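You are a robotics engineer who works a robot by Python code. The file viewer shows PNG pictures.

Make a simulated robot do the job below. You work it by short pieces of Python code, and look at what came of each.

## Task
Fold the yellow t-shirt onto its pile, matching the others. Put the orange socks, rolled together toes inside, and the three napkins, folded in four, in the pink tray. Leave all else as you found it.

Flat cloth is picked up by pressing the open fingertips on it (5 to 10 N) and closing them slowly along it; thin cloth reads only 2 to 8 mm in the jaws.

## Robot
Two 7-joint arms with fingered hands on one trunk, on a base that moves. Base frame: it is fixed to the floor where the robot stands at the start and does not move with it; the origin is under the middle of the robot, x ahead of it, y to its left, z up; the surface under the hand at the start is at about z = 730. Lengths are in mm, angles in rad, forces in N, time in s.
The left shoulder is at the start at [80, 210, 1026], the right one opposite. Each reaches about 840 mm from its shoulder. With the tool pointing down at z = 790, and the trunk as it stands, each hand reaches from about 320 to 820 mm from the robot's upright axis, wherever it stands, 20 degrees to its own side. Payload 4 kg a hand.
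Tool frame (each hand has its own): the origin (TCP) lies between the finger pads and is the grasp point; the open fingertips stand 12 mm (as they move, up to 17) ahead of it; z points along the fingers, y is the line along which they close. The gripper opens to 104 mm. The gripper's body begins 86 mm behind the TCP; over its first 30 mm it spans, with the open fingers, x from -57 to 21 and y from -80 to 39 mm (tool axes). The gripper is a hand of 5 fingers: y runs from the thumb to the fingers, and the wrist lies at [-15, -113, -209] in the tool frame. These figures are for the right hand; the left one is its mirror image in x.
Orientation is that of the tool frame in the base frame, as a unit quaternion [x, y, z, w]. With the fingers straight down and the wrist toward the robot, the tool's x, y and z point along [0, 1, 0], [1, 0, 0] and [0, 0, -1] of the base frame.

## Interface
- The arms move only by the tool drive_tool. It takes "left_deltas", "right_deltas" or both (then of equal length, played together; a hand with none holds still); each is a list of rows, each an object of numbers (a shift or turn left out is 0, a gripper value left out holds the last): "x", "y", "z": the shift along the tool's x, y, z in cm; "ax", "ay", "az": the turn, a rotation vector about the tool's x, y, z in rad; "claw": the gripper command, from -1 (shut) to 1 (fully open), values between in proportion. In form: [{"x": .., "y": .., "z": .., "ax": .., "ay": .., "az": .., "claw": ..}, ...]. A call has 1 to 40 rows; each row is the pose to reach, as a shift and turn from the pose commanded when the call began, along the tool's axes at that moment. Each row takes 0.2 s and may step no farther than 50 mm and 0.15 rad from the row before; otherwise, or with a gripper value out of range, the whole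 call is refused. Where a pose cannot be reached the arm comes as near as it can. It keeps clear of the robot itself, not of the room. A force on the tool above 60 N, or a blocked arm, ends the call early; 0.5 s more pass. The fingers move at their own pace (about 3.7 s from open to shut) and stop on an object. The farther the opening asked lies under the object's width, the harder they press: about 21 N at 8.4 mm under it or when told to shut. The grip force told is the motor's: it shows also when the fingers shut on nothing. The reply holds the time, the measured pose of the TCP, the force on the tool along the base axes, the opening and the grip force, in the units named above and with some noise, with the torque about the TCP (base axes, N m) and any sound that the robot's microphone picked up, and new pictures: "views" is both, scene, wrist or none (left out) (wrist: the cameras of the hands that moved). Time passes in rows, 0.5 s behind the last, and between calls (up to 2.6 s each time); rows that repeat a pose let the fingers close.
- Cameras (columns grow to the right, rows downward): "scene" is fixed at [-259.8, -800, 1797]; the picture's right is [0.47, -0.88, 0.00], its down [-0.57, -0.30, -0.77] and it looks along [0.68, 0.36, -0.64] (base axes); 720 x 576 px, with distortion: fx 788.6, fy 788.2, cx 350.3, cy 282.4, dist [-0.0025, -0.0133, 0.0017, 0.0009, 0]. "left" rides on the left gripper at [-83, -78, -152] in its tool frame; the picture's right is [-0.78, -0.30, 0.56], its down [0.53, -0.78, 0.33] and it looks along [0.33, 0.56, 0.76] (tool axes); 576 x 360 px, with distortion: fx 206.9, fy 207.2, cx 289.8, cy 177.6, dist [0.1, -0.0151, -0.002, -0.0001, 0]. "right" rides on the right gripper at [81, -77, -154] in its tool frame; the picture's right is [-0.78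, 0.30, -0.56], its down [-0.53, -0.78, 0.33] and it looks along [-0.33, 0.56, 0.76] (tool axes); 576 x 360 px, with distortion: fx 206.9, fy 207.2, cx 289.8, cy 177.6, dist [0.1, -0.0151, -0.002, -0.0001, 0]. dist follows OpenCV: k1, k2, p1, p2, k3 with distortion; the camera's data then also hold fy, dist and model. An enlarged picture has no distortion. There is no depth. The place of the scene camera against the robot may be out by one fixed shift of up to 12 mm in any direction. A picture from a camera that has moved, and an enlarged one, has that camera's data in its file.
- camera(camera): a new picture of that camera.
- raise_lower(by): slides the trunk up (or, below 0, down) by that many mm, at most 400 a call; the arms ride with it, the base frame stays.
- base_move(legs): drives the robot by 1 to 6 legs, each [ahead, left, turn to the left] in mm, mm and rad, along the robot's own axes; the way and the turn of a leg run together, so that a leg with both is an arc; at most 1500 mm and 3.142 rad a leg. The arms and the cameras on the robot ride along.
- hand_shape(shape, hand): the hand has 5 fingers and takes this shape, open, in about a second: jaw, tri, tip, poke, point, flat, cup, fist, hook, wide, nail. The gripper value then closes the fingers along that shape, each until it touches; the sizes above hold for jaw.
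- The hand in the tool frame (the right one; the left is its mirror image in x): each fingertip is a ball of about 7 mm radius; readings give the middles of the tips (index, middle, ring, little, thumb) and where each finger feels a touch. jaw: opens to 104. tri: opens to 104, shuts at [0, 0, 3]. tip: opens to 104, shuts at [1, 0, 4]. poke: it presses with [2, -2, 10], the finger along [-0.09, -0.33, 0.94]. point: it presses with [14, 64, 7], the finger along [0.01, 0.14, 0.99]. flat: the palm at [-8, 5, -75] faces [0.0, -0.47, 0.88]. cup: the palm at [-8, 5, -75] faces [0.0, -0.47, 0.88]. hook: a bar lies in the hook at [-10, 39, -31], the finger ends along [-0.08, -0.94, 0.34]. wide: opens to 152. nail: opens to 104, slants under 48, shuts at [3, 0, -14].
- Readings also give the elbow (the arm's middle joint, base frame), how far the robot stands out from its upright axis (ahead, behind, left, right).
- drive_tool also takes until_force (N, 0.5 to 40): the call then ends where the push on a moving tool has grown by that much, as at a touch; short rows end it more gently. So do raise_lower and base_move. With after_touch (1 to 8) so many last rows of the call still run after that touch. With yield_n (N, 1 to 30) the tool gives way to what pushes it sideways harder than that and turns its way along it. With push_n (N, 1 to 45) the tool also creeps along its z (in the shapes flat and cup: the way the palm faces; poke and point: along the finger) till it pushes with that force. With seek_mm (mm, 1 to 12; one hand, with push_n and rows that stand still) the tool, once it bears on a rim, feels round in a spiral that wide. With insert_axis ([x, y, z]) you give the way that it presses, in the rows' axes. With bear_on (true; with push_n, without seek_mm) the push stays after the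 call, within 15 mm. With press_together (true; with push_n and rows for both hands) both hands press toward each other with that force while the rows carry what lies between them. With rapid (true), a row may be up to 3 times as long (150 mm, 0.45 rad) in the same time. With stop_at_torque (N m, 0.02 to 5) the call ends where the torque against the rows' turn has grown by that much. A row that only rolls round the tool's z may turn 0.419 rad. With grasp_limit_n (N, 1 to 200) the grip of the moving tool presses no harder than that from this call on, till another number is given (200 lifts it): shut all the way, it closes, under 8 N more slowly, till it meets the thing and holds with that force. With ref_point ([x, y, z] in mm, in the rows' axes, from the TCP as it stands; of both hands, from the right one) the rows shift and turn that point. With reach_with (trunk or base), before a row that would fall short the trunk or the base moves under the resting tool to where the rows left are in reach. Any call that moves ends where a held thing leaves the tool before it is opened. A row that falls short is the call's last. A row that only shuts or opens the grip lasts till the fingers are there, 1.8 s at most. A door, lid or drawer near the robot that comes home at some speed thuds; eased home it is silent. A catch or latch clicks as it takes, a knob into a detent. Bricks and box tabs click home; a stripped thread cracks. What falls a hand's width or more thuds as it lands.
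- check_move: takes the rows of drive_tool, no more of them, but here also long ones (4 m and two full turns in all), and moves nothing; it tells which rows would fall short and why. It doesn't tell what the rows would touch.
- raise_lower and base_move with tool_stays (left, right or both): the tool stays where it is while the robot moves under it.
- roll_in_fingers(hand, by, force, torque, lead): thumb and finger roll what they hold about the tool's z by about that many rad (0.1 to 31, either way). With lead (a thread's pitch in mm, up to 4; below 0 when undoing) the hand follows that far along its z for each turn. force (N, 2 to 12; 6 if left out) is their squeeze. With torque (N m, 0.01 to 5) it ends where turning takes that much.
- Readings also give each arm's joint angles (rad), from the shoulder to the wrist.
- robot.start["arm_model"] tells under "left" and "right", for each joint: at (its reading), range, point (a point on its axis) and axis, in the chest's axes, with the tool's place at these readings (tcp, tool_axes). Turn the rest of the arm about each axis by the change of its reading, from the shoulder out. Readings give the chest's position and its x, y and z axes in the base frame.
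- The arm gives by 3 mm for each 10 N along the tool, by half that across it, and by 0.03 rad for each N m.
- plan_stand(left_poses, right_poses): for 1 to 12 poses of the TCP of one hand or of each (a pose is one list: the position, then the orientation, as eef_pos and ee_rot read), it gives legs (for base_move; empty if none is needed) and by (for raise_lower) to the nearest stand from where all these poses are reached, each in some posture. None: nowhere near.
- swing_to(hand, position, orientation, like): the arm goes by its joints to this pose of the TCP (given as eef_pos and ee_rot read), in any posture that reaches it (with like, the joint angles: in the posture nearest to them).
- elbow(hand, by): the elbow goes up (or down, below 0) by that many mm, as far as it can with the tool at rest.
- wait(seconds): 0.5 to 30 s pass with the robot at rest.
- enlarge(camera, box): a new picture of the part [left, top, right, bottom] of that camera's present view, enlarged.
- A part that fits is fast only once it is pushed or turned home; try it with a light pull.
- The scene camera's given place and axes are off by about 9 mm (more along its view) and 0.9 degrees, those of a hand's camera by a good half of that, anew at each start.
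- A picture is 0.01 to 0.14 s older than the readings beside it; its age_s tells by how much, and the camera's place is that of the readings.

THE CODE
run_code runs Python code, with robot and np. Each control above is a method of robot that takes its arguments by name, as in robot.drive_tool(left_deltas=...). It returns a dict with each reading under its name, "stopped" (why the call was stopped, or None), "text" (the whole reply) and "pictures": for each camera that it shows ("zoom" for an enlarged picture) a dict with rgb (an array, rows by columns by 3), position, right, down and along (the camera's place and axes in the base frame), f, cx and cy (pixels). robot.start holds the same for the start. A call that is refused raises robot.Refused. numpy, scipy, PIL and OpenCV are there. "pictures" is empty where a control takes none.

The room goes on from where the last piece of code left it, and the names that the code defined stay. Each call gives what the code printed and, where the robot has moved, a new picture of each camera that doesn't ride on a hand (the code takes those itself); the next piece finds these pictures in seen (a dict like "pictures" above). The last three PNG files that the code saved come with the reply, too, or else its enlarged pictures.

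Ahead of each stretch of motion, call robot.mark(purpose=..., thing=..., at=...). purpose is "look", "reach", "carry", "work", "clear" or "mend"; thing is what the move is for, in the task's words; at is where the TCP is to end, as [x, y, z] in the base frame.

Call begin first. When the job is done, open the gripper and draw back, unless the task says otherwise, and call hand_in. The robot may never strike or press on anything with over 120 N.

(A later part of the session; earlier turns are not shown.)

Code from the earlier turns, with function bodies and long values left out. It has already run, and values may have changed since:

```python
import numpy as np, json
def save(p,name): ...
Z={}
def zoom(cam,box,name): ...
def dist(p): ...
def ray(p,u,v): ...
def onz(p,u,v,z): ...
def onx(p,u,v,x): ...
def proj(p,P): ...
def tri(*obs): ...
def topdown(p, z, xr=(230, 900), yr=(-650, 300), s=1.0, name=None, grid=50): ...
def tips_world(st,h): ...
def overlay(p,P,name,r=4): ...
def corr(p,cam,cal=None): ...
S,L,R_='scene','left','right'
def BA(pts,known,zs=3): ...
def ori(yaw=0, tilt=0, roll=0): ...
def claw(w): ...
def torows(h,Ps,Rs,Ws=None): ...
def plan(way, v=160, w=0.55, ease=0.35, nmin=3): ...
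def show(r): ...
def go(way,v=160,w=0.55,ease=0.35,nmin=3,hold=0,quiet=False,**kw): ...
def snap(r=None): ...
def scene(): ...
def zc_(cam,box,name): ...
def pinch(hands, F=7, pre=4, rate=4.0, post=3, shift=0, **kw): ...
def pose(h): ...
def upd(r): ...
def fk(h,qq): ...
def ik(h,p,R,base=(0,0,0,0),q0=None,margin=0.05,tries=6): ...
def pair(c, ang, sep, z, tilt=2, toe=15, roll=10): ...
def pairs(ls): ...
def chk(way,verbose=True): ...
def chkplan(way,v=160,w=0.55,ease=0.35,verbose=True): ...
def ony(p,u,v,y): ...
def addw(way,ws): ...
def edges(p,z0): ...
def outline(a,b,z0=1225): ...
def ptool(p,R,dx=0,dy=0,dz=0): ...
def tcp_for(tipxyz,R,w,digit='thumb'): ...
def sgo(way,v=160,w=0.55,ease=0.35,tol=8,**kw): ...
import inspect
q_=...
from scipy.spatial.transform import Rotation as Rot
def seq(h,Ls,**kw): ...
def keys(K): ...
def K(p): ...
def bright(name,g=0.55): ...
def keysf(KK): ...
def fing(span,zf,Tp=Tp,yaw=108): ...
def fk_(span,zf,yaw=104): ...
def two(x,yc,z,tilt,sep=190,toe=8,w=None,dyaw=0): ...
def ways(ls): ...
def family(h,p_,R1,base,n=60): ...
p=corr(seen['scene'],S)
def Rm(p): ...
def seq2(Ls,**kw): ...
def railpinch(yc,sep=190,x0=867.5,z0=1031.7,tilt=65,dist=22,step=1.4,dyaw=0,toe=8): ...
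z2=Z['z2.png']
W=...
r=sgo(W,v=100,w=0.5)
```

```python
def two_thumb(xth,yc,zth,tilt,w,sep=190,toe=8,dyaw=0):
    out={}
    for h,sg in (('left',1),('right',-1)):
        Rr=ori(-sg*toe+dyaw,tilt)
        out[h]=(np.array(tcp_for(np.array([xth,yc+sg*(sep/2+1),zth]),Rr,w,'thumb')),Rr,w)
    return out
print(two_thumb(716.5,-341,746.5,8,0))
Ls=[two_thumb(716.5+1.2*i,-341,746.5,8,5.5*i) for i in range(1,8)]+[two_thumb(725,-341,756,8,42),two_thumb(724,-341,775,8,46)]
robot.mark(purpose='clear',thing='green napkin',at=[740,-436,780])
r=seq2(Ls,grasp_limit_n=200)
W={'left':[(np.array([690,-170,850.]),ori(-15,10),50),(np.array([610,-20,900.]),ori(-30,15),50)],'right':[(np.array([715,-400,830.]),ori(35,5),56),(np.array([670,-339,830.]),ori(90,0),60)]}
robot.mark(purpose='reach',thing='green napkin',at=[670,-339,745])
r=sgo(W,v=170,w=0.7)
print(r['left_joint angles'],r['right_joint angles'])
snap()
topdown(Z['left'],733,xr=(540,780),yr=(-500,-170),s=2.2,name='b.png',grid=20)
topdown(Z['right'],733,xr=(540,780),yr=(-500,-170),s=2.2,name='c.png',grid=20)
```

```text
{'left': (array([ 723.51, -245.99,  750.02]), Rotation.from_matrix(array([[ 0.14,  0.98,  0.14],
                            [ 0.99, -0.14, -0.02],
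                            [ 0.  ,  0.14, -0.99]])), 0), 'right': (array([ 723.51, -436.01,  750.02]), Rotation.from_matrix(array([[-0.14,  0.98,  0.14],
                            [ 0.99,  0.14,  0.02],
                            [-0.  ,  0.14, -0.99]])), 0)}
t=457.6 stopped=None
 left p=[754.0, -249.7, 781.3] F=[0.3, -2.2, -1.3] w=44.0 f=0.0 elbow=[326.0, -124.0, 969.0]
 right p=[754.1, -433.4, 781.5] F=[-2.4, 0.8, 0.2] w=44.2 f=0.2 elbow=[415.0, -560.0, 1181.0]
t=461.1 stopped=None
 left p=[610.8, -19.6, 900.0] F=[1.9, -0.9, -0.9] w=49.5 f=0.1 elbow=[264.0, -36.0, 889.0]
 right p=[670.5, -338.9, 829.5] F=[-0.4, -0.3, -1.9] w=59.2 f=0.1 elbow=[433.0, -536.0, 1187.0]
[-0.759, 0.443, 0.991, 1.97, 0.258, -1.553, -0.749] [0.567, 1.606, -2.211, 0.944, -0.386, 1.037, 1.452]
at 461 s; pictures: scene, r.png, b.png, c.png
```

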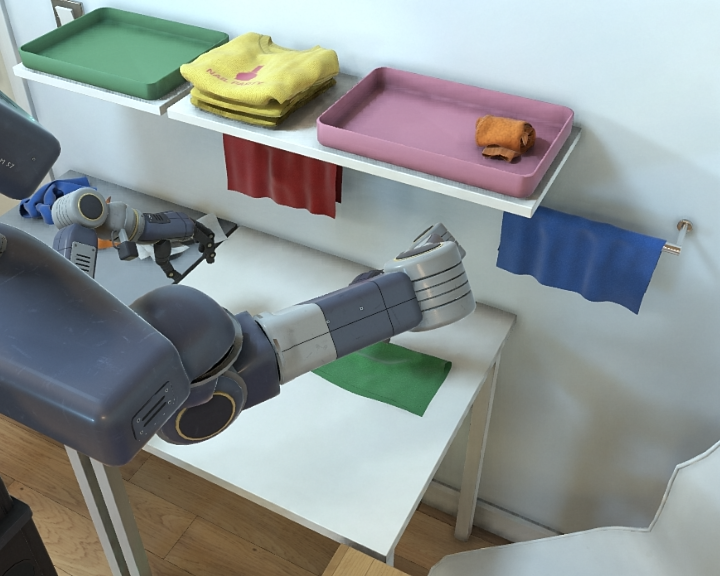

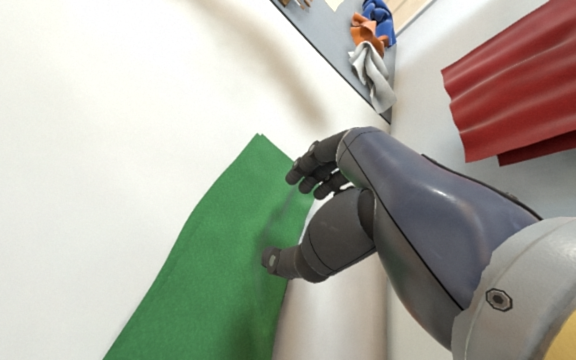

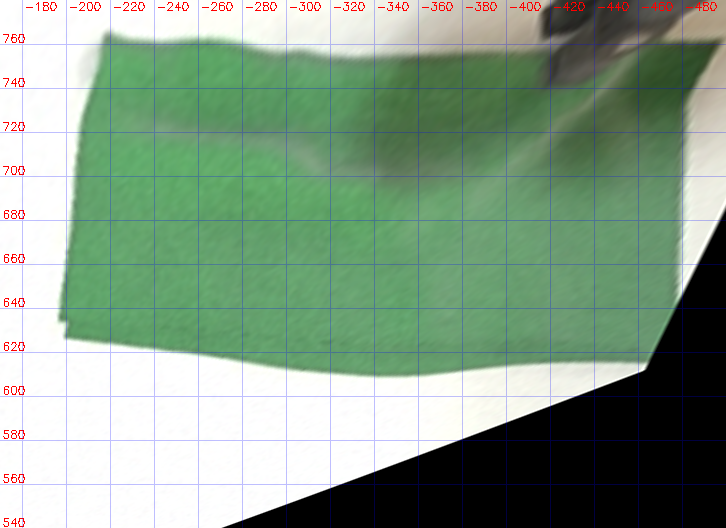

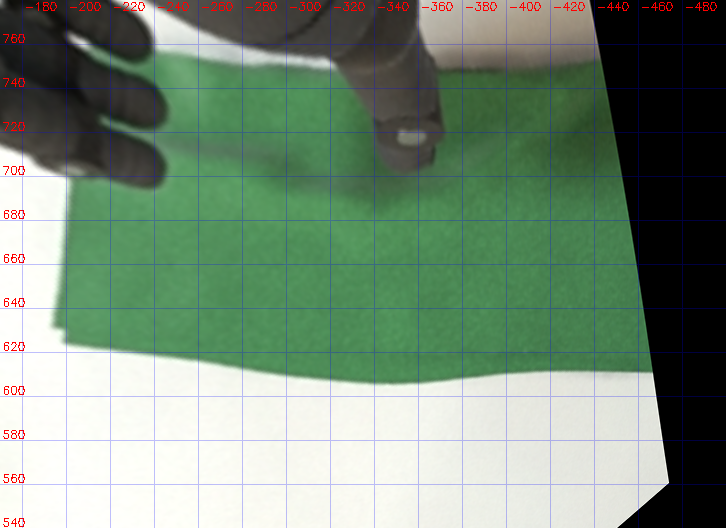

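```python
zc_(S,[360,330,480,426],'z1.png')
topdown(Z['z1.png'],733,xr=(580,780),yr=(-520,-330),s=3,name='b.png',grid=20)
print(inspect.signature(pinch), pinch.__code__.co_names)
```

```text
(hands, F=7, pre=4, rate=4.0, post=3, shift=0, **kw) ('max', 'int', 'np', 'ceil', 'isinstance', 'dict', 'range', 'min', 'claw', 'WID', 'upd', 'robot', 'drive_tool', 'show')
at 461 s; pictures: z1.png, b.png
```

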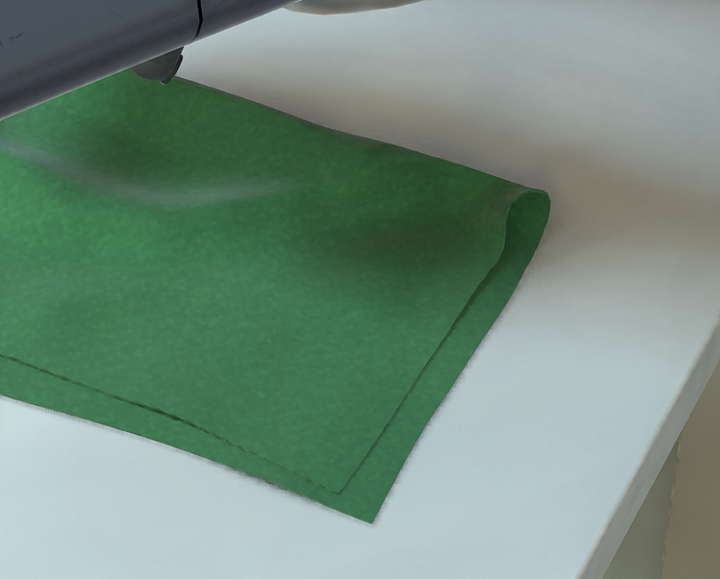

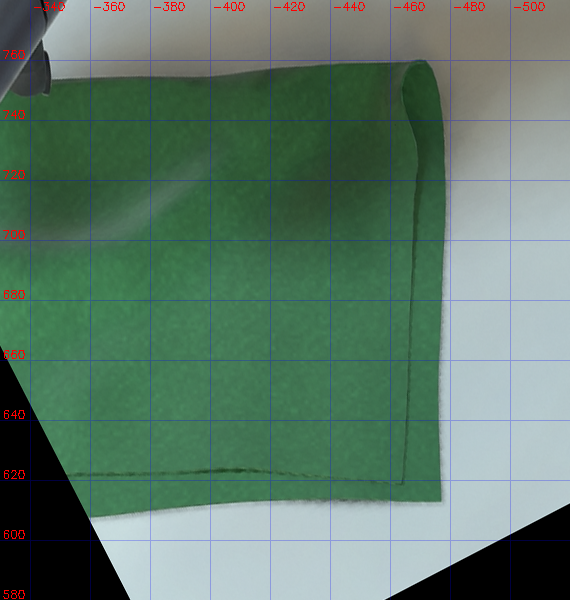

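```python
robot.mark(purpose='reach',thing='green napkin',at=[684,-336,744])
r=sgo({'right':[(np.array([684,-336,747.]),ori(90,0),60)]},v=100)
r=pinch(['right'],F=7,pre=3,rate=4.5,post=2)
print(r['right_fingertips'])
snap()
zc_(R_,[130,120,418,300],'z3.png')
zc_(L,[400,20,576,200],'z2.png')
```

```text
t=462.7 stopped=None
 left p=[610.7, -19.5, 900.1] F=[1.9, -0.9, -1.1] w=49.5 f=0.0 elbow=[264.0, -36.0, 889.0]
 right p=[683.6, -335.8, 746.8] F=[0.1, 0.5, -0.7] w=59.2 f=0.1 elbow=[449.0, -508.0, 1120.0]
t=468.6 stopped=None
 left p=[610.2, -19.3, 900.2] F=[1.7, -0.7, -1.2] w=49.5 f=0.0 elbow=[264.0, -36.0, 889.0]
 right p=[683.8, -335.6, 742.3] F=[-1.4, -1.7, 9.3] w=7.7 f=20.9 elbow=[449.0, -506.0, 1114.0]
[[4.9, 11.2, 3.5], [-11.3, 10.5, 2.5], [-26.5, 7.0, 1.2], [-41.7, 8.3, -12.4], [0.6, -2.7, 0.4]]
at 469 s; pictures: scene, r.png, z3.png, z2.png
```

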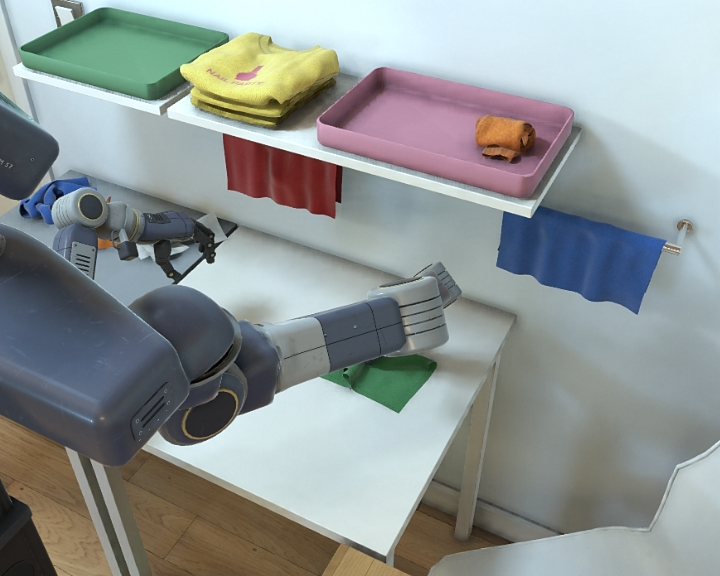

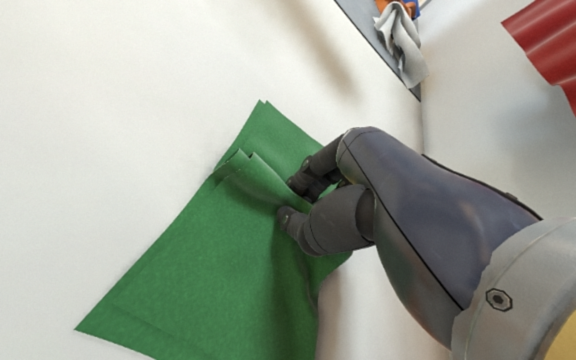

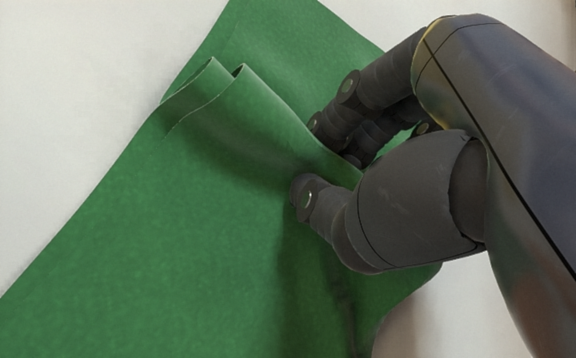

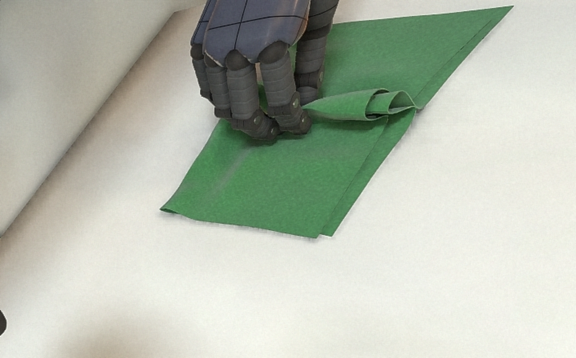

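```python
robot.mark(purpose='carry',thing='green napkin',at=[820,-320,1180])
W={'right':[(np.array([678,-336,825.]),ori(90,0)),(np.array([618,-340,885.]),ori(75,3)),(np.array([590,-350,960.]),ori(35,10)),(np.array([595,-350,1040.]),ori(5,18))]}
print(chk(W))
r=sgo(W,v=130,w=0.6)
print(r['right_joint angles'])
snap()
p=scene(); q_=np.ravel(proj(p,np.array([595,-350,990.])))
zc_(S,[int(q_[0]-75),int(q_[1]-60),int(q_[0]+75),int(q_[1]+60)],'z1.png')
```

```text
right hand would fall short: row 4 (row 4: joint 5, 7 at its end (1 is at the shoulder); short by 16.0 mm and 0.122 rad; another posture of the arm reaches the last pose; with reach_with the robot looks for a place from which the rows are in reach)
False
right hand would fall short: row 18, 19 (row 18: joint 5, 7 at its end (1 is at the shoulder); short by 12.0 mm and 0.087 rad; another posture of the arm reaches the last pose; with reach_with the robot looks for a place from which the rows are in reach)
Traceback (most recent call last):
  File "code194", line 4, in <module>
    r=sgo(W,v=130,w=0.6)
  File "code90", line 3, in sgo
    if not chkplan(way,v,w,ease): raise RuntimeError('not in reach')
                                  ^^^^^^^^^^^^^^^^^^^^^^^^^^^^^^^^^^
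RuntimeError: not in reach
at 469 s; pictures: scene
```

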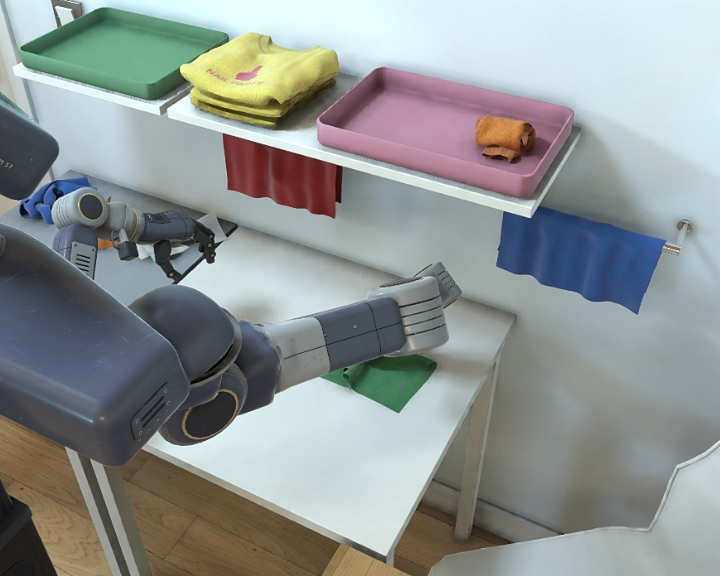

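```python
def simswing(h,qa,qb,ch,n=7):
    for t_ in np.linspace(0,1,n):
        P_,M_,pts_=fk(h,qa*(1-t_)+qb*t_)
        yaw=np.degrees(np.arctan2(-M_[0,0],M_[1,0]))
        print('   tcp',np.round(P_+ch),'elbow',np.round(pts_[3]+ch),'wrist',np.round(pts_[5]+ch),'z',np.round(M_[:,2],2),'yaw',round(yaw))
chest=np.array(r['chest position']); qn=np.array(r['right_joint angles']); print(qn,chest)
e_,qa,el_=ik('right',np.array([620,-340,885.]),ori(88,0),base=(109,-150,0,140),q0=qn,tries=1); print(e_,qa,el_)
for tgt,Rr in ((np.array([595,-350,1000.]),ori(10,20)),(np.array([600,-330,950.]),ori(0,15))):
  for q0_ in ([1.3,1.1,-1.5,2.1,0.5,-1.0,0.8],[1.2,1.4,-1.9,2.0,0.3,-0.8,1.2]):
    e_,qb,el_=ik('right',tgt,Rr,base=(109,-150,0,140),q0=np.array(q0_),tries=1); print(tgt,e_,qb,el_)
    simswing('right',qa,qb,chest)
```

```text
[ 0.45  1.36 -2.21  0.65 -0.41  1.05  1.33] [ 111.5 -152.4 1164.4]
0.0 [ 0.75  1.76 -2.12  1.27 -0.46  0.97  1.6 ] [ 390. -570. 1231.]
[ 595. -350. 1000.] 0.0 [ 1.24  1.23 -1.42  2.2   0.71 -1.13  0.77] [ 261. -631. 1062.]
   tcp [ 623. -342.  887.] elbow [ 392. -572. 1232.] wrist [ 634. -456. 1096.] z [ 0.  0. -1.] yaw 88
   tcp [ 657. -269.  920.] elbow [ 377. -592. 1204.] wrist [ 603. -436. 1082.] z [ 0.24  0.27 -0.93] yaw 77
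   tcp [ 689. -243.  971.] elbow [ 358. -609. 1176.] wrist [ 571. -418. 1082.] z [ 0.45  0.38 -0.81] yaw 59
   tcp [ 706. -258. 1011.] elbow [ 337. -622. 1147.] wrist [ 538. -405. 1094.] z [ 0.58  0.34 -0.74] yaw 41
   tcp [ 698. -292. 1026.] elbow [ 313. -631. 1118.] wrist [ 503. -397. 1114.] z [ 0.6   0.23 -0.76] yaw 26
   tcp [ 661. -327. 1019.] elbow [ 288. -634. 1090.] wrist [ 465. -396. 1137.] z [ 0.51  0.13 -0.85] yaw 16
   tcp [ 596. -353. 1002.] elbow [ 263. -633. 1063.] wrist [ 423. -398. 1160.] z [ 0.34  0.06 -0.94] yaw 10
[ 595. -350. 1000.] 0.0 [ 1.25  1.66 -1.65  2.2   0.71 -0.84  1.17] [ 262. -648. 1194.]
   tcp [ 623. -342.  887.] elbow [ 392. -572. 1232.] wrist [ 634. -456. 1096.] z [ 0.  0. -1.] yaw 88
   tcp [ 649. -288.  923.] elbow [ 374. -590. 1226.] wrist [ 604. -445. 1097.] z [ 0.19  0.22 -0.96] yaw 77
   tcp [ 672. -265.  968.] elbow [ 355. -606. 1220.] wrist [ 572. -434. 1103.] z [ 0.35  0.33 -0.88] yaw 62
   tcp [ 683. -269. 1003.] elbow [ 334. -620. 1214.] wrist [ 538. -423. 1114.] z [ 0.46  0.33 -0.82] yaw 46
   tcp [ 677. -292. 1021.] elbow [ 312. -632. 1207.] wrist [ 502. -413. 1129.] z [ 0.5   0.27 -0.82] yaw 32
   tcp [ 649. -321. 1018.] elbow [ 289. -642. 1201.] wrist [ 464. -404. 1144.] z [ 0.46  0.17 -0.87] yaw 20
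   tcp [ 596. -349. 1001.] elbow [ 265. -650. 1194.] wrist [ 424. -397. 1158.] z [ 0.34  0.07 -0.94] yaw 10
[ 600. -330.  950.] 0.0 [ 1.04  1.1  -1.51  2.14  0.44 -1.36  1.  ] [ 305. -599. 1029.]
   tcp [ 623. -342.  887.] elbow [ 392. -572. 1232.] wrist [ 634. -456. 1096.] z [ 0.  0. -1.] yaw 88
   tcp [ 660. -262.  905.] elbow [ 385. -586. 1198.] wrist [ 605. -425. 1071.] z [ 0.23  0.25 -0.94] yaw 76
   tcp [ 692. -227.  943.] elbow [ 375. -597. 1163.] wrist [ 573. -396. 1062.] z [ 0.43  0.35 -0.83] yaw 58
   tcp [ 710. -232.  972.] elbow [ 361. -605. 1129.] wrist [ 541. -372. 1066.] z [ 0.56  0.31 -0.77] yaw 39
   tcp [ 704. -263.  980.] elbow [ 345. -608. 1094.] wrist [ 508. -356. 1080.] z [ 0.57  0.2  -0.8 ] yaw 23
   tcp [ 667. -299.  969.] elbow [ 327. -607. 1061.] wrist [ 474. -347. 1100.] z [ 0.46  0.09 -0.88] yaw 9
   tcp [ 602. -331.  949.] elbow [ 308. -601. 1029.] wrist [ 439. -347. 1122.] z [ 0.25  0.01 -0.97] yaw 0
[ 600. -330.  950.] 0.0 [ 1.03  1.48 -1.72  2.14  0.54 -1.18  1.35] [ 326. -624. 1143.]
   tcp [ 623. -342.  887.] elbow [ 392. -572. 1232.] wrist [ 634. -456. 1096.] z [ 0.  0. -1.] yaw 88
   tcp [ 656. -277.  909.] elbow [ 384. -584. 1218.] wrist [ 606. -432. 1084.] z [ 0.19  0.21 -0.96] yaw 75
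   tcp [ 683. -246.  942.] elbow [ 374. -595. 1203.] wrist [ 576. -409. 1080.] z [ 0.35  0.31 -0.88] yaw 59
   tcp [ 697. -246.  968.] elbow [ 364. -605. 1187.] wrist [ 544. -388. 1084.] z [ 0.45  0.3  -0.84] yaw 42
   tcp [ 691. -268.  975.] elbow [ 352. -613. 1172.] wrist [ 511. -371. 1093.] z [ 0.48  0.22 -0.85] yaw 26
   tcp [ 660. -300.  965.] elbow [ 340. -621. 1157.] wrist [ 476. -357. 1106.] z [ 0.41  0.11 -0.9 ] yaw 11
   tcp [ 602. -335.  948.] elbow [ 327. -627. 1142.] wrist [ 439. -349. 1122.] z [ 0.25 -0.   -0.97] yaw 0
at 469 s; pictures: none, as the robot has not moved
```

```python
robot.mark(purpose='carry',thing='green napkin',at=[820,-320,1180])
r=sgo({'right':[(np.array([678,-336,825.]),ori(90,0)),(np.array([620,-340,885.]),ori(88,0))]},v=120)
snap(); zc_(L,[380,0,576,200],'z2.png')
r=robot.swing_to(hand='right',position=[600,-330,950],orientation=[float(v) for v in ori(0,15).as_quat()],like=[1.04,1.1,-1.51,2.14,0.44,-1.36,1.0]); upd(r); show(r)
print(r['right_joint angles'])
snap()
zc_(R_,[130,120,418,360],'z3.png')
p=scene(); q_=np.ravel(proj(p,np.array([600,-330,900.])))
zc_(S,[int(q_[0]-75),int(q_[1]-60),int(q_[0]+75),int(q_[1]+60)],'z1.png')
```

```text
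t=471.1 stopped=None
 left p=[610.8, -19.6, 900.1] F=[0.5, -1.5, -2.1] w=49.5 f=0.0 elbow=[264.0, -36.0, 889.0]
 right p=[620.5, -340.2, 885.5] F=[-1.7, 0.2, -0.7] w=4.4 f=21.2 elbow=[394.0, -567.0, 1244.0]
Traceback (most recent call last):
  File "code196", line 4, in <module>
    r=robot.swing_to(hand='right',position=[600,-330,950],orientation=[float(v) for v in ori(0,15).as_quat()],like=[1.04,1.1,-1.51,2.14,0.44,-1.36,1.0]); upd(r); show(r)
Refused: it found no way there; nothing moved
at 471 s; pictures: scene, l.png, r.png, z2.png
```

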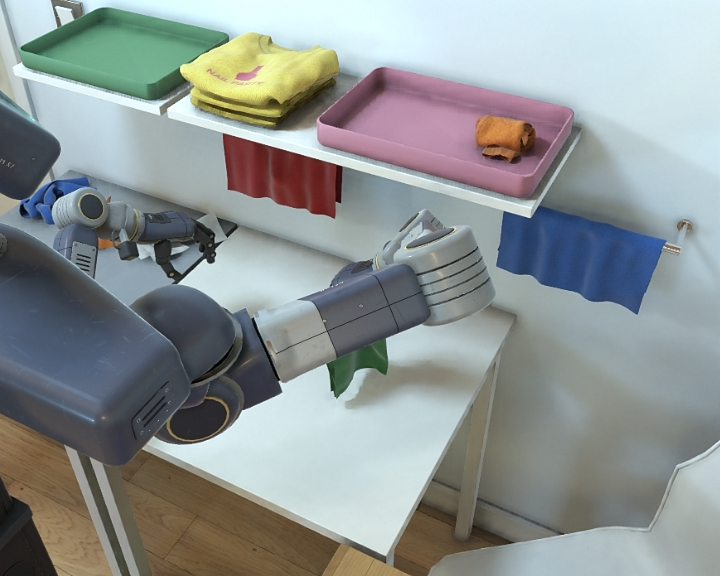

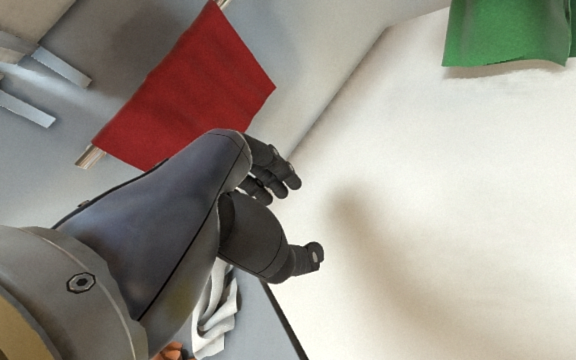

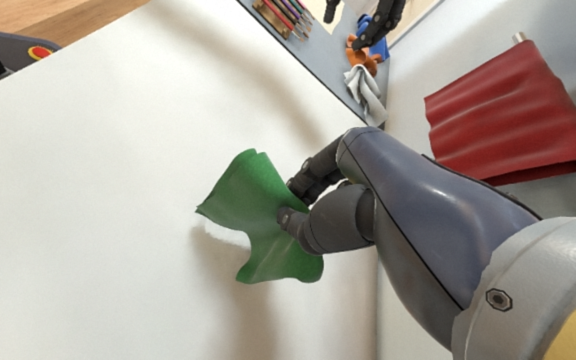

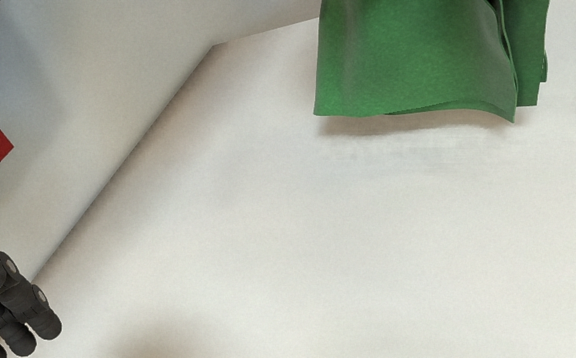

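```python
tail=[(np.array([600,-340,1150.]),ori(0,25)),(np.array([630,-325,1320.]),ori(0,25)),(np.array([760,-320,1325.]),ori(0,22)),(np.array([870,-320,1185.]),ori(0,15))]
cands={
 'a':[(np.array([680,-400,880.]),ori(30,15)),(np.array([680,-420,900.]),ori(0,25)),(np.array([610,-380,1000.]),ori(0,25))],
 'b':[(np.array([680,-300,900.]),ori(50,25)),(np.array([690,-290,950.]),ori(15,30)),(np.array([610,-330,1000.]),ori(0,22))],
 'c':[(np.array([650,-340,890.]),ori(45,25)),(np.array([640,-340,920.]),ori(15,30)),(np.array([610,-340,1000.]),ori(0,22))],
 'd':[(np.array([690,-250,930.]),ori(58,33)),(np.array([705,-245,970.]),ori(30,38)),(np.array([665,-300,970.]),ori(9,28)),(np.array([605,-335,1020.]),ori(0,20))],
 'e':[(np.array([660,-340,880.]),ori(45,10)),(np.array([680,-340,880.]),ori(0,10)),(np.array([610,-340,980.]),ori(0,15))],
}
for k_,v_ in cands.items():
    print(k_, chk({'right':v_+tail}))
```

```text
right hand would fall short: row 3, 4, 5, 6, 7 (row 3: joint 5, 7 at its end (1 is at the shoulder); short by 118.0 mm and 0.017 rad; another posture of the arm reaches the last pose; with reach_with the robot looks for a place from which the rows are in reach)
a False
right hand would fall short: row 3 (row 3: the arm would meet the robot's body; short by 91.0 mm and 0.279 rad; another posture of the arm reaches the last pose; with reach_with the robot looks for a place from which the rows are in reach)
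b False
right hand would fall short: row 3 (row 3: the arm would meet the robot's body; short by 36.0 mm and 0.122 rad; another posture of the arm reaches the last pose; with reach_with the robot looks for a place from which the rows are in reach)
c False
right hand would fall short: row 4 (row 4: the arm would meet the robot's body; short by 63.0 mm and 0.157 rad; another posture of the arm reaches the last pose; with reach_with the robot looks for a place from which the rows are in reach)
d False
right hand would fall short: row 2, 3, 4, 5, 6, 7 (row 2: joint 5, 7 at its end (1 is at the shoulder); short by 5.0 mm and 0.227 rad; another posture of the arm reaches the last pose; with reach_with the robot looks for a place from which the rows are in reach)
e False
at 472 s; pictures: scene
```

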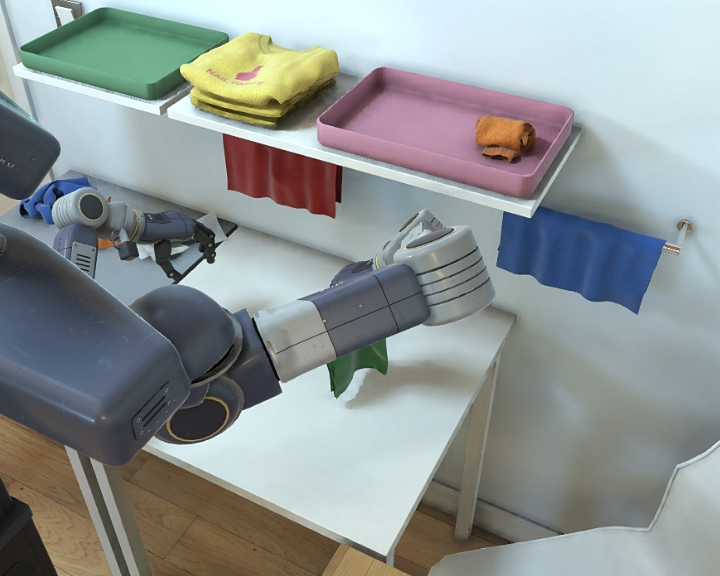

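```python
tail=[(np.array([620,-450,1150.]),ori(0,25)),(np.array([640,-430,1320.]),ori(0,25)),(np.array([760,-330,1325.]),ori(0,22)),(np.array([870,-320,1185.]),ori(0,15))]
cands={
 'b':[(np.array([680,-300,900.]),ori(50,25)),(np.array([690,-290,950.]),ori(15,30)),(np.array([625,-440,1000.]),ori(0,25))],
 'c':[(np.array([650,-340,890.]),ori(45,25)),(np.array([650,-380,920.]),ori(15,30)),(np.array([625,-440,1000.]),ori(0,25))],
 'd':[(np.array([690,-250,930.]),ori(58,33)),(np.array([705,-245,970.]),ori(30,38)),(np.array([665,-330,970.]),ori(9,28)),(np.array([625,-440,1020.]),ori(0,25))],
 'f':[(np.array([650,-350,900.]),ori(60,25)),(np.array([650,-380,950.]),ori(35,30)),(np.array([625,-440,1020.]),ori(20,25))],
}
for k_,v_ in cands.items():
    print(k_, chk({'right':v_}), chk({'right':v_+tail}))
```

```text
OK
right hand would fall short: row 5, 6, 7 (row 5: joint 5, 6, 7 at its end (1 is at the shoulder); short by 156.0 mm and 0.0 rad; another posture of the arm reaches the last pose; with reach_with the robot looks for a place from which the rows are in reach)
b True False
OK
right hand would fall short: row 5, 6, 7 (row 5: joint 5, 6, 7 at its end (1 is at the shoulder); short by 156.0 mm and 0.0 rad; another posture of the arm reaches the last pose; with reach_with the robot looks for a place from which the rows are in reach)
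c True False
OK
right hand would fall short: row 5 (row 5: the arm would meet the robot's body; short by 117.0 mm and 0.0 rad; another posture of the arm reaches the last pose; with reach_with the robot looks for a place from which the rows are in reach)
d True False
OK
right hand would fall short: row 5, 6, 7 (row 5: joint 5, 6, 7 at its end (1 is at the shoulder); short by 156.0 mm and 0.0 rad; another posture of the arm reaches the last pose; with reach_with the robot looks for a place from which the rows are in reach)
f True False
at 472 s; pictures: scene
```

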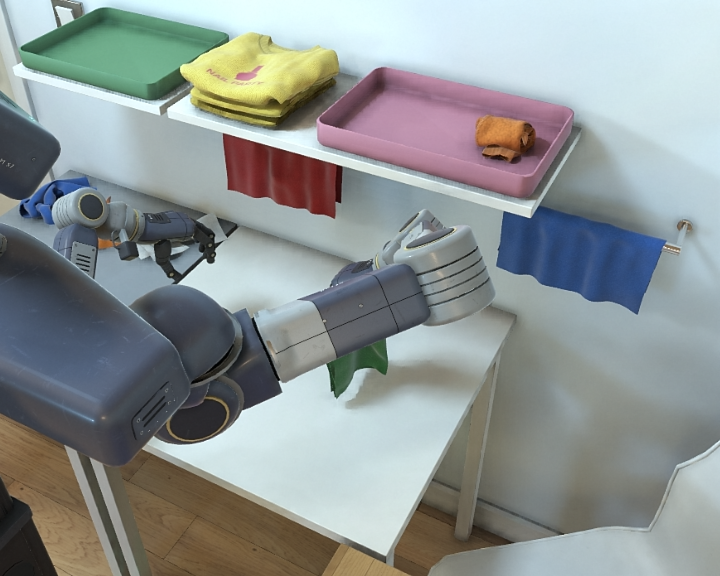

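```python
qa=np.array(r['right_joint angles']); print(qa)
tgt=np.array([620,-430,960.]); Rr=ori(0,20)
for q0_ in ([1.3,1.1,-1.5,2.1,0.5,-1.0,0.8],[1.3,1.35,-1.8,2.0,0.4,-0.8,1.1]):
    e_,qb,el_=ik('right',tgt,Rr,base=(109,-150,0,140),q0=np.array(q0_),tries=1); print(tgt,e_,qb,el_)
    simswing('right',qa,qb,chest)
```

```text
[ 0.73  1.8  -2.17  1.3  -0.41  0.94  1.58]
[ 620. -430.  960.] 0.0 [ 1.39  1.14 -1.52  2.07  0.59 -1.01  0.74] [ 218. -630. 1040.]
   tcp [ 619. -339.  888.] elbow [ 394. -565. 1246.] wrist [ 630. -450. 1099.] z [ 0.   -0.01 -1.  ] yaw 88
   tcp [ 652. -287.  905.] elbow [ 375. -593. 1212.] wrist [ 599. -447. 1075.] z [ 0.22  0.23 -0.95] yaw 76
   tcp [ 688. -277.  940.] elbow [ 349. -615. 1177.] wrist [ 568. -442. 1065.] z [ 0.43  0.32 -0.84] yaw 58
   tcp [ 710. -306.  969.] elbow [ 319. -631. 1141.] wrist [ 538. -438. 1067.] z [ 0.57  0.26 -0.78] yaw 38
   tcp [ 709. -353.  981.] elbow [ 287. -639. 1107.] wrist [ 508. -438. 1079.] z [ 0.6   0.14 -0.79] yaw 22
   tcp [ 678. -400.  976.] elbow [ 253. -639. 1072.] wrist [ 477. -441. 1098.] z [ 0.51  0.04 -0.86] yaw 8
   tcp [ 622. -432.  961.] elbow [ 219. -632. 1040.] wrist [ 443. -447. 1119.] z [ 0.35  0.   -0.94] yaw 0
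[ 620. -430.  960.] 0.0 [ 1.37  1.47 -1.72  2.07  0.58 -0.82  1.08] [ 228. -655. 1139.]
   tcp [ 619. -339.  888.] elbow [ 394. -565. 1246.] wrist [ 630. -450. 1099.] z [ 0.   -0.01 -1.  ] yaw 88
   tcp [ 646. -302.  907.] elbow [ 374. -590. 1228.] wrist [ 600. -453. 1085.] z [ 0.18  0.19 -0.97] yaw 76
   tcp [ 674. -294.  936.] elbow [ 349. -611. 1211.] wrist [ 569. -453. 1080.] z [ 0.35  0.28 -0.9 ] yaw 60
   tcp [ 692. -315.  961.] elbow [ 322. -629. 1193.] wrist [ 538. -452. 1082.] z [ 0.47  0.26 -0.85] yaw 42
   tcp [ 692. -353.  973.] elbow [ 293. -642. 1175.] wrist [ 508. -450. 1089.] z [ 0.51  0.18 -0.84] yaw 26
   tcp [ 668. -395.  971.] elbow [ 262. -652. 1157.] wrist [ 476. -448. 1102.] z [ 0.47  0.08 -0.88] yaw 12
   tcp [ 621. -429.  959.] elbow [ 230. -657. 1139.] wrist [ 443. -446. 1117.] z [ 0.34  0.01 -0.94] yaw 1
at 472 s; pictures: none, as the robot has not moved
```

```python
robot.mark(purpose='carry',thing='green napkin',at=[820,-320,1180])
r=robot.swing_to(hand='right',position=[620,-430,960],orientation=[float(v) for v in ori(0,20).as_quat()],like=[1.39,1.14,-1.52,2.07,0.59,-1.01,0.74]); upd(r); show(r)
print(r['right_joint angles'])
snap()
zc_(R_,[130,120,418,360],'z3.png')
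p=scene(); q_=np.ravel(proj(p,np.array([620,-430,900.])))
zc_(S,[int(q_[0]-75),int(q_[1]-60),int(q_[0]+75),int(q_[1]+60)],'z1.png')
```

```text
Traceback (most recent call last):
  File "code200", line 2, in <module>
    r=robot.swing_to(hand='right',position=[620,-430,960],orientation=[float(v) for v in ori(0,20).as_quat()],like=[1.39,1.14,-1.52,2.07,0.59,-1.01,0.74]); upd(r); show(r)
Refused: it found no way there; nothing moved
at 472 s; pictures: scene
```

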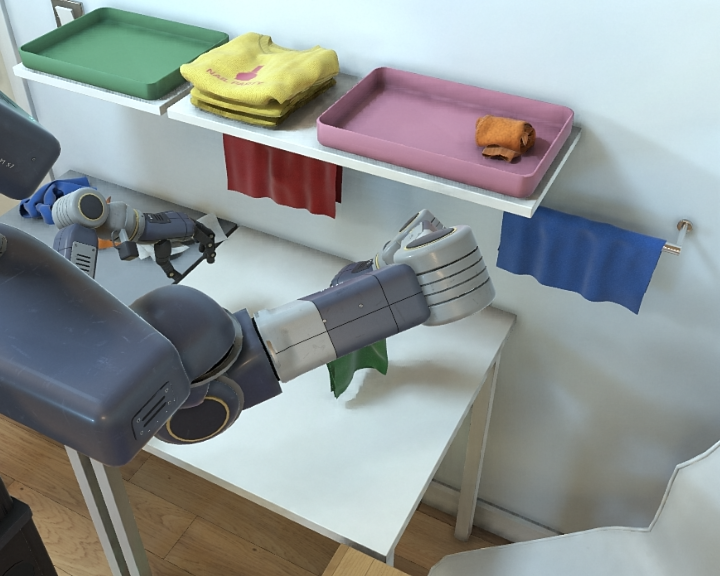

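```python
def jpath(h,qa,qb,ch,n):
    out=[]
    P_,M_,_=fk(h,qa); p0,R0=pose(h); dP=p0-(P_+ch)
    for t_ in np.linspace(0,1,n+1)[1:]:
        s_=t_
        P_,M_,pts_=fk(h,qa*(1-s_)+qb*s_)
        out.append((P_+ch+dP,Rot.from_matrix(M_)))
    return out
def rows_of(h,Ls):
    p0,R0=pose(h); rows=[]
    for l_ in Ls:
        d=R0.inv().apply(np.array(l_[0],float)-p0)/10; a_=(R0.inv()*l_[1]).as_rotvec()
        rows.append(dict(x=float(d[0]),y=float(d[1]),z=float(d[2]),ax=float(a_[0]),ay=float(a_[1]),az=float(a_[2])))
    return rows
for qb in ([1.39,1.14,-1.52,2.07,0.59,-1.01,0.74],[1.37,1.47,-1.72,2.07,0.58,-0.82,1.08]):
    JP=jpath('right',qa,np.array(qb),chest,18)
    ext=[(np.array([620,-430,zz]),ori(0,20)) for zz in (1000,1050,1100,1150,1200)]
    print(robot.check_move(right_deltas=rows_of('right',JP+ext))['text'][:400])
    print(robot.check_move(right_deltas=rows_of('right',JP+[(np.array([620,-430,960.]),ori(yy,20)) for yy in (-15,-30,-45,-60)]))['text'][:400])
```

```text
right hand would fall short: row 21, 22, 23 (row 21: joint 5, 7 at its end (1 is at the shoulder); short by 50.0 mm and 0.017 rad; another posture of the arm reaches the last pose; with reach_with the robot looks for a place from which the rows are in reach)
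right fingertips at the last pose, as now bent (base frame): [[633.0, -425.0, 1200.0], [632.0, -441.0, 1200.0], [625.0, -458.0, 1202.0], [622
right hand would fall short: row 18 (row 18: the arm would meet the robot's body; short by 11.0 mm and 0.035 rad; another posture of the arm reaches the last pose; with reach_with the robot looks for a place from which the rows are in reach)
right fingertips at the last pose, as now bent (base frame): [[630.0, -437.0, 960.0], [616.0, -445.0, 960.0], [598.0, -447.0, 962.0], [584.0, -452.0, 974.0], 
right hand would fall short: row 21, 22, 23 (row 21: joint 5, 7 at its end (1 is at the shoulder); short by 50.0 mm and 0.017 rad; another posture of the arm reaches the last pose; with reach_with the robot looks for a place from which the rows are in reach)
right fingertips at the last pose, as now bent (base frame): [[633.0, -425.0, 1200.0], [632.0, -441.0, 1200.0], [625.0, -458.0, 1202.0], [622
right hand would fall short: row 19, 20, 21, 22 (row 19: joint 5, 7 at its end (1 is at the shoulder); short by 4.0 mm and 0.262 rad; another posture of the arm reaches the last pose; with reach_with the robot looks for a place from which the rows are in reach)
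right fingertips at the last pose, as now bent (base frame): [[630.0, -437.0, 960.0], [616.0, -445.0, 960.0], [598.0, -447.0, 962.0], [584
at 472 s; pictures: scene
```

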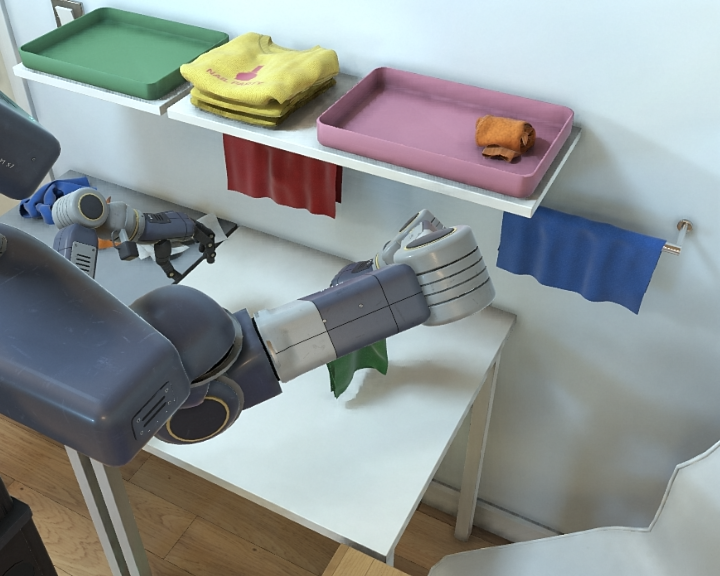

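```python
W={'right':[(np.array([545,-400,960.]),ori(65,5))]}
print(chk(W))
e_,qa2,el_=ik('right',W['right'][0][0],W['right'][0][1],base=(109,-150,0,140),q0=qa,tries=1); print(qa2,el_)
tgt=np.array([585,-460,1010.]); Rr=ori(5,18)
e_,qb,el_=ik('right',tgt,Rr,base=(109,-150,0,140),q0=np.array([1.4,1.3,-1.6,2.1,0.6,-1.0,0.8]),tries=1); print(tgt,e_,qb,el_)
simswing('right',qa2,qb,chest)
```

```text
OK
True
[ 1.23  2.05 -2.06  1.74 -0.25  0.74  1.71] [ 259. -610. 1312.]
[ 585. -460. 1010.] 0.0 [ 1.56  1.39 -1.43  2.1   1.04 -0.92  0.54] [ 170. -653. 1109.]
   tcp [ 546. -402.  960.] elbow [ 261. -613. 1312.] wrist [ 504. -528. 1158.] z [ 0.03  0.08 -1.  ] yaw 65
   tcp [ 602. -367.  996.] elbow [ 250. -631. 1281.] wrist [ 494. -515. 1149.] z [ 0.31  0.24 -0.92] yaw 55
   tcp [ 645. -371. 1035.] elbow [ 237. -645. 1248.] wrist [ 482. -504. 1146.] z [ 0.52  0.25 -0.82] yaw 41
   tcp [ 667. -400. 1057.] elbow [ 222. -655. 1214.] wrist [ 469. -497. 1149.] z [ 0.62  0.17 -0.77] yaw 26
   tcp [ 663. -435. 1055.] elbow [ 206. -660. 1179.] wrist [ 454. -492. 1155.] z [ 0.6   0.07 -0.8 ] yaw 14
   tcp [ 636. -459. 1035.] elbow [ 190. -660. 1144.] wrist [ 437. -491. 1164.] z [ 0.49  0.02 -0.87] yaw 7
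   tcp [ 588. -463. 1010.] elbow [ 173. -655. 1109.] wrist [ 418. -493. 1174.] z [ 0.31  0.03 -0.95] yaw 5
at 472 s; pictures: scene
```

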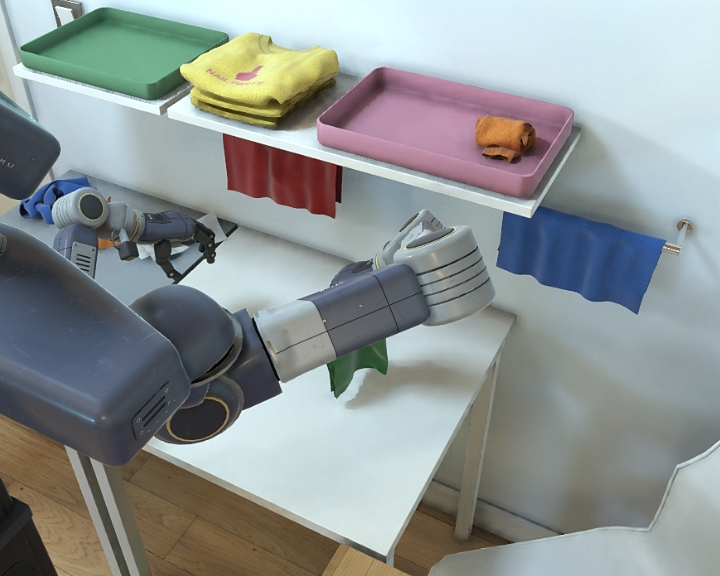

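```python
robot.mark(purpose='carry',thing='green napkin',at=[820,-320,1180])
r=sgo({'right':[(np.array([535,-400,940.]),ori(65,5))]},v=150)
qa=np.array(r['right_joint angles']); print(qa)
tgt=np.array([575,-480,970.]); Rr=ori(8,15)
e_,qb,el_=ik('right',tgt,Rr,base=(109,-150,0,140),q0=np.array([1.5,1.35,-1.5,2.1,1.0,-0.95,0.6]),tries=1); print(tgt,e_,qb,el_)
simswing('right',qa,qb,chest)
try:
    r=robot.swing_to(hand='right',position=[float(v) for v in tgt],orientation=[float(v) for v in Rr.as_quat()],like=[float(v) for v in qb]); upd(r); show(r)
    print(r['right_joint angles'])
except robot.Refused as ex: print(ex)
snap()
```

```text
t=474.1 stopped=None
 left p=[610.9, -19.9, 899.8] F=[-0.6, 0.3, 0.1] w=49.5 f=0.0 elbow=[264.0, -36.0, 889.0]
 right p=[535.0, -399.6, 939.6] F=[-0.7, -1.1, -1.0] w=4.4 f=20.4 elbow=[236.0, -650.0, 1236.0]
[ 1.34  1.79 -1.85  1.8  -0.73  0.8   2.03]
[ 575. -480.  970.] 0.0 [ 1.62  1.17 -1.42  2.04  1.08 -0.99  0.24] [ 154. -632. 1046.]
   tcp [ 533. -397.  941.] elbow [ 237. -648. 1237.] wrist [ 491. -521. 1141.] z [ 0.03  0.07 -1.  ] yaw 65
   tcp [ 596. -355. 1003.] elbow [ 224. -656. 1205.] wrist [ 481. -517. 1136.] z [ 0.37  0.31 -0.87] yaw 56
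   tcp [ 648. -373. 1061.] elbow [ 211. -660. 1173.] wrist [ 471. -515. 1133.] z [ 0.64  0.32 -0.7 ] yaw 39
   tcp [ 675. -426. 1083.] elbow [ 197. -660. 1140.] wrist [ 459. -514. 1133.] z [ 0.75  0.17 -0.64] yaw 20
   tcp [ 671. -479. 1062.] elbow [ 183. -655. 1108.] wrist [ 447. -515. 1135.] z [ 0.7   0.02 -0.72] yaw 7
   tcp [ 636. -500. 1014.] elbow [ 169. -647. 1076.] wrist [ 433. -517. 1138.] z [ 0.51 -0.02 -0.86] yaw 2
   tcp [ 578. -482.  968.] elbow [ 157. -634. 1046.] wrist [ 418. -521. 1142.] z [ 0.25  0.04 -0.97] yaw 8
it found no way there; nothing moved
at 474 s; pictures: scene, l.png, r.png
```

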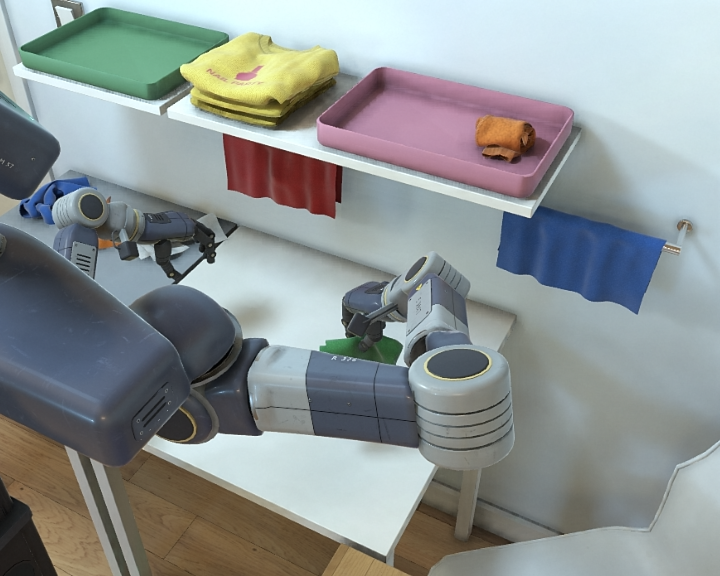

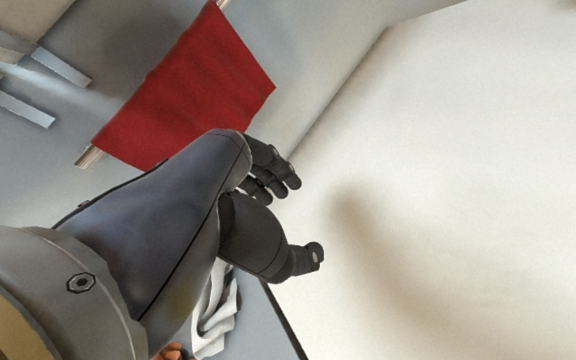

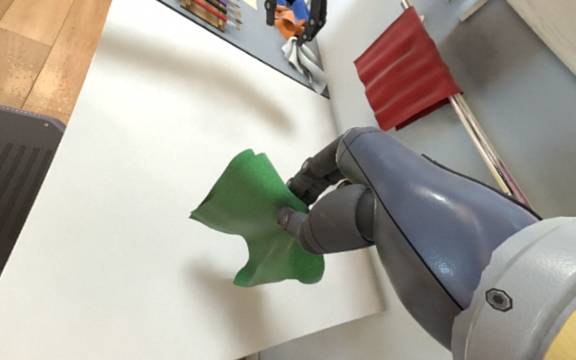

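```python
robot.mark(purpose='carry',thing='green napkin',at=[820,-320,1180])
r=robot.raise_lower(by=260); upd(r); show(r)
chest=np.array(r['chest position']); qa=np.array(r['right_joint angles']); print(qa,chest)
qb=qa.copy(); qb[5]=-0.5
simswing('right',qa,qb,chest,n=6)
JP=jpath('right',qa,qb,chest,10)
rest=[(np.array([740,-420,1360.]),ori(0,35)),(np.array([770,-330,1325.]),ori(0,20)),(np.array([870,-320,1185.]),ori(0,12))]
print(robot.check_move(right_deltas=rows_of('right',JP+rest))['text'][:300])
```

```text
t=477.9 stopped=None
 left p=[610.5, -19.7, 1159.3] F=[-0.6, -0.6, -1.6] w=49.5 f=0.1 elbow=[264.0, -38.0, 1150.0]
 right p=[534.8, -399.6, 1199.3] F=[-0.5, 1.9, 0.7] w=4.4 f=20.6 elbow=[236.1, -651.0, 1495.0]
[ 1.34  1.79 -1.85  1.79 -0.73  0.8   2.03] [ 112.1 -153.4 1425.1]
   tcp [ 534. -398. 1202.] elbow [ 237. -650. 1496.] wrist [ 492. -522. 1401.] z [ 0.04  0.08 -1.  ] yaw 65
   tcp [ 593. -403. 1220.] elbow [ 237. -650. 1496.] wrist [ 492. -522. 1401.] z [ 0.25  0.08 -0.96] yaw 55
   tcp [ 644. -417. 1250.] elbow [ 237. -650. 1496.] wrist [ 492. -522. 1401.] z [ 0.45  0.06 -0.89] yaw 44
   tcp [ 686. -440. 1289.] elbow [ 237. -650. 1496.] wrist [ 492. -522. 1401.] z [ 0.63  0.   -0.78] yaw 32
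   tcp [ 715. -470. 1334.] elbow [ 237. -650. 1496.] wrist [ 492. -522. 1401.] z [ 0.77 -0.09 -0.63] yaw 17
   tcp [ 730. -504. 1383.] elbow [ 237. -650. 1496.] wrist [ 492. -522. 1401.] z [ 0.86 -0.2  -0.47] yaw 3
right hand would fall short: row 11, 12, 13 (row 11: joint 5, 7 at its end (1 is at the shoulder); short by 10.0 mm and 0.07 rad; another posture of the arm reaches the last pose; with reach_with the robot looks for a place from which the rows are in reach)
right fingertips at the last pose, as now
at 478 s; pictures: scene
```

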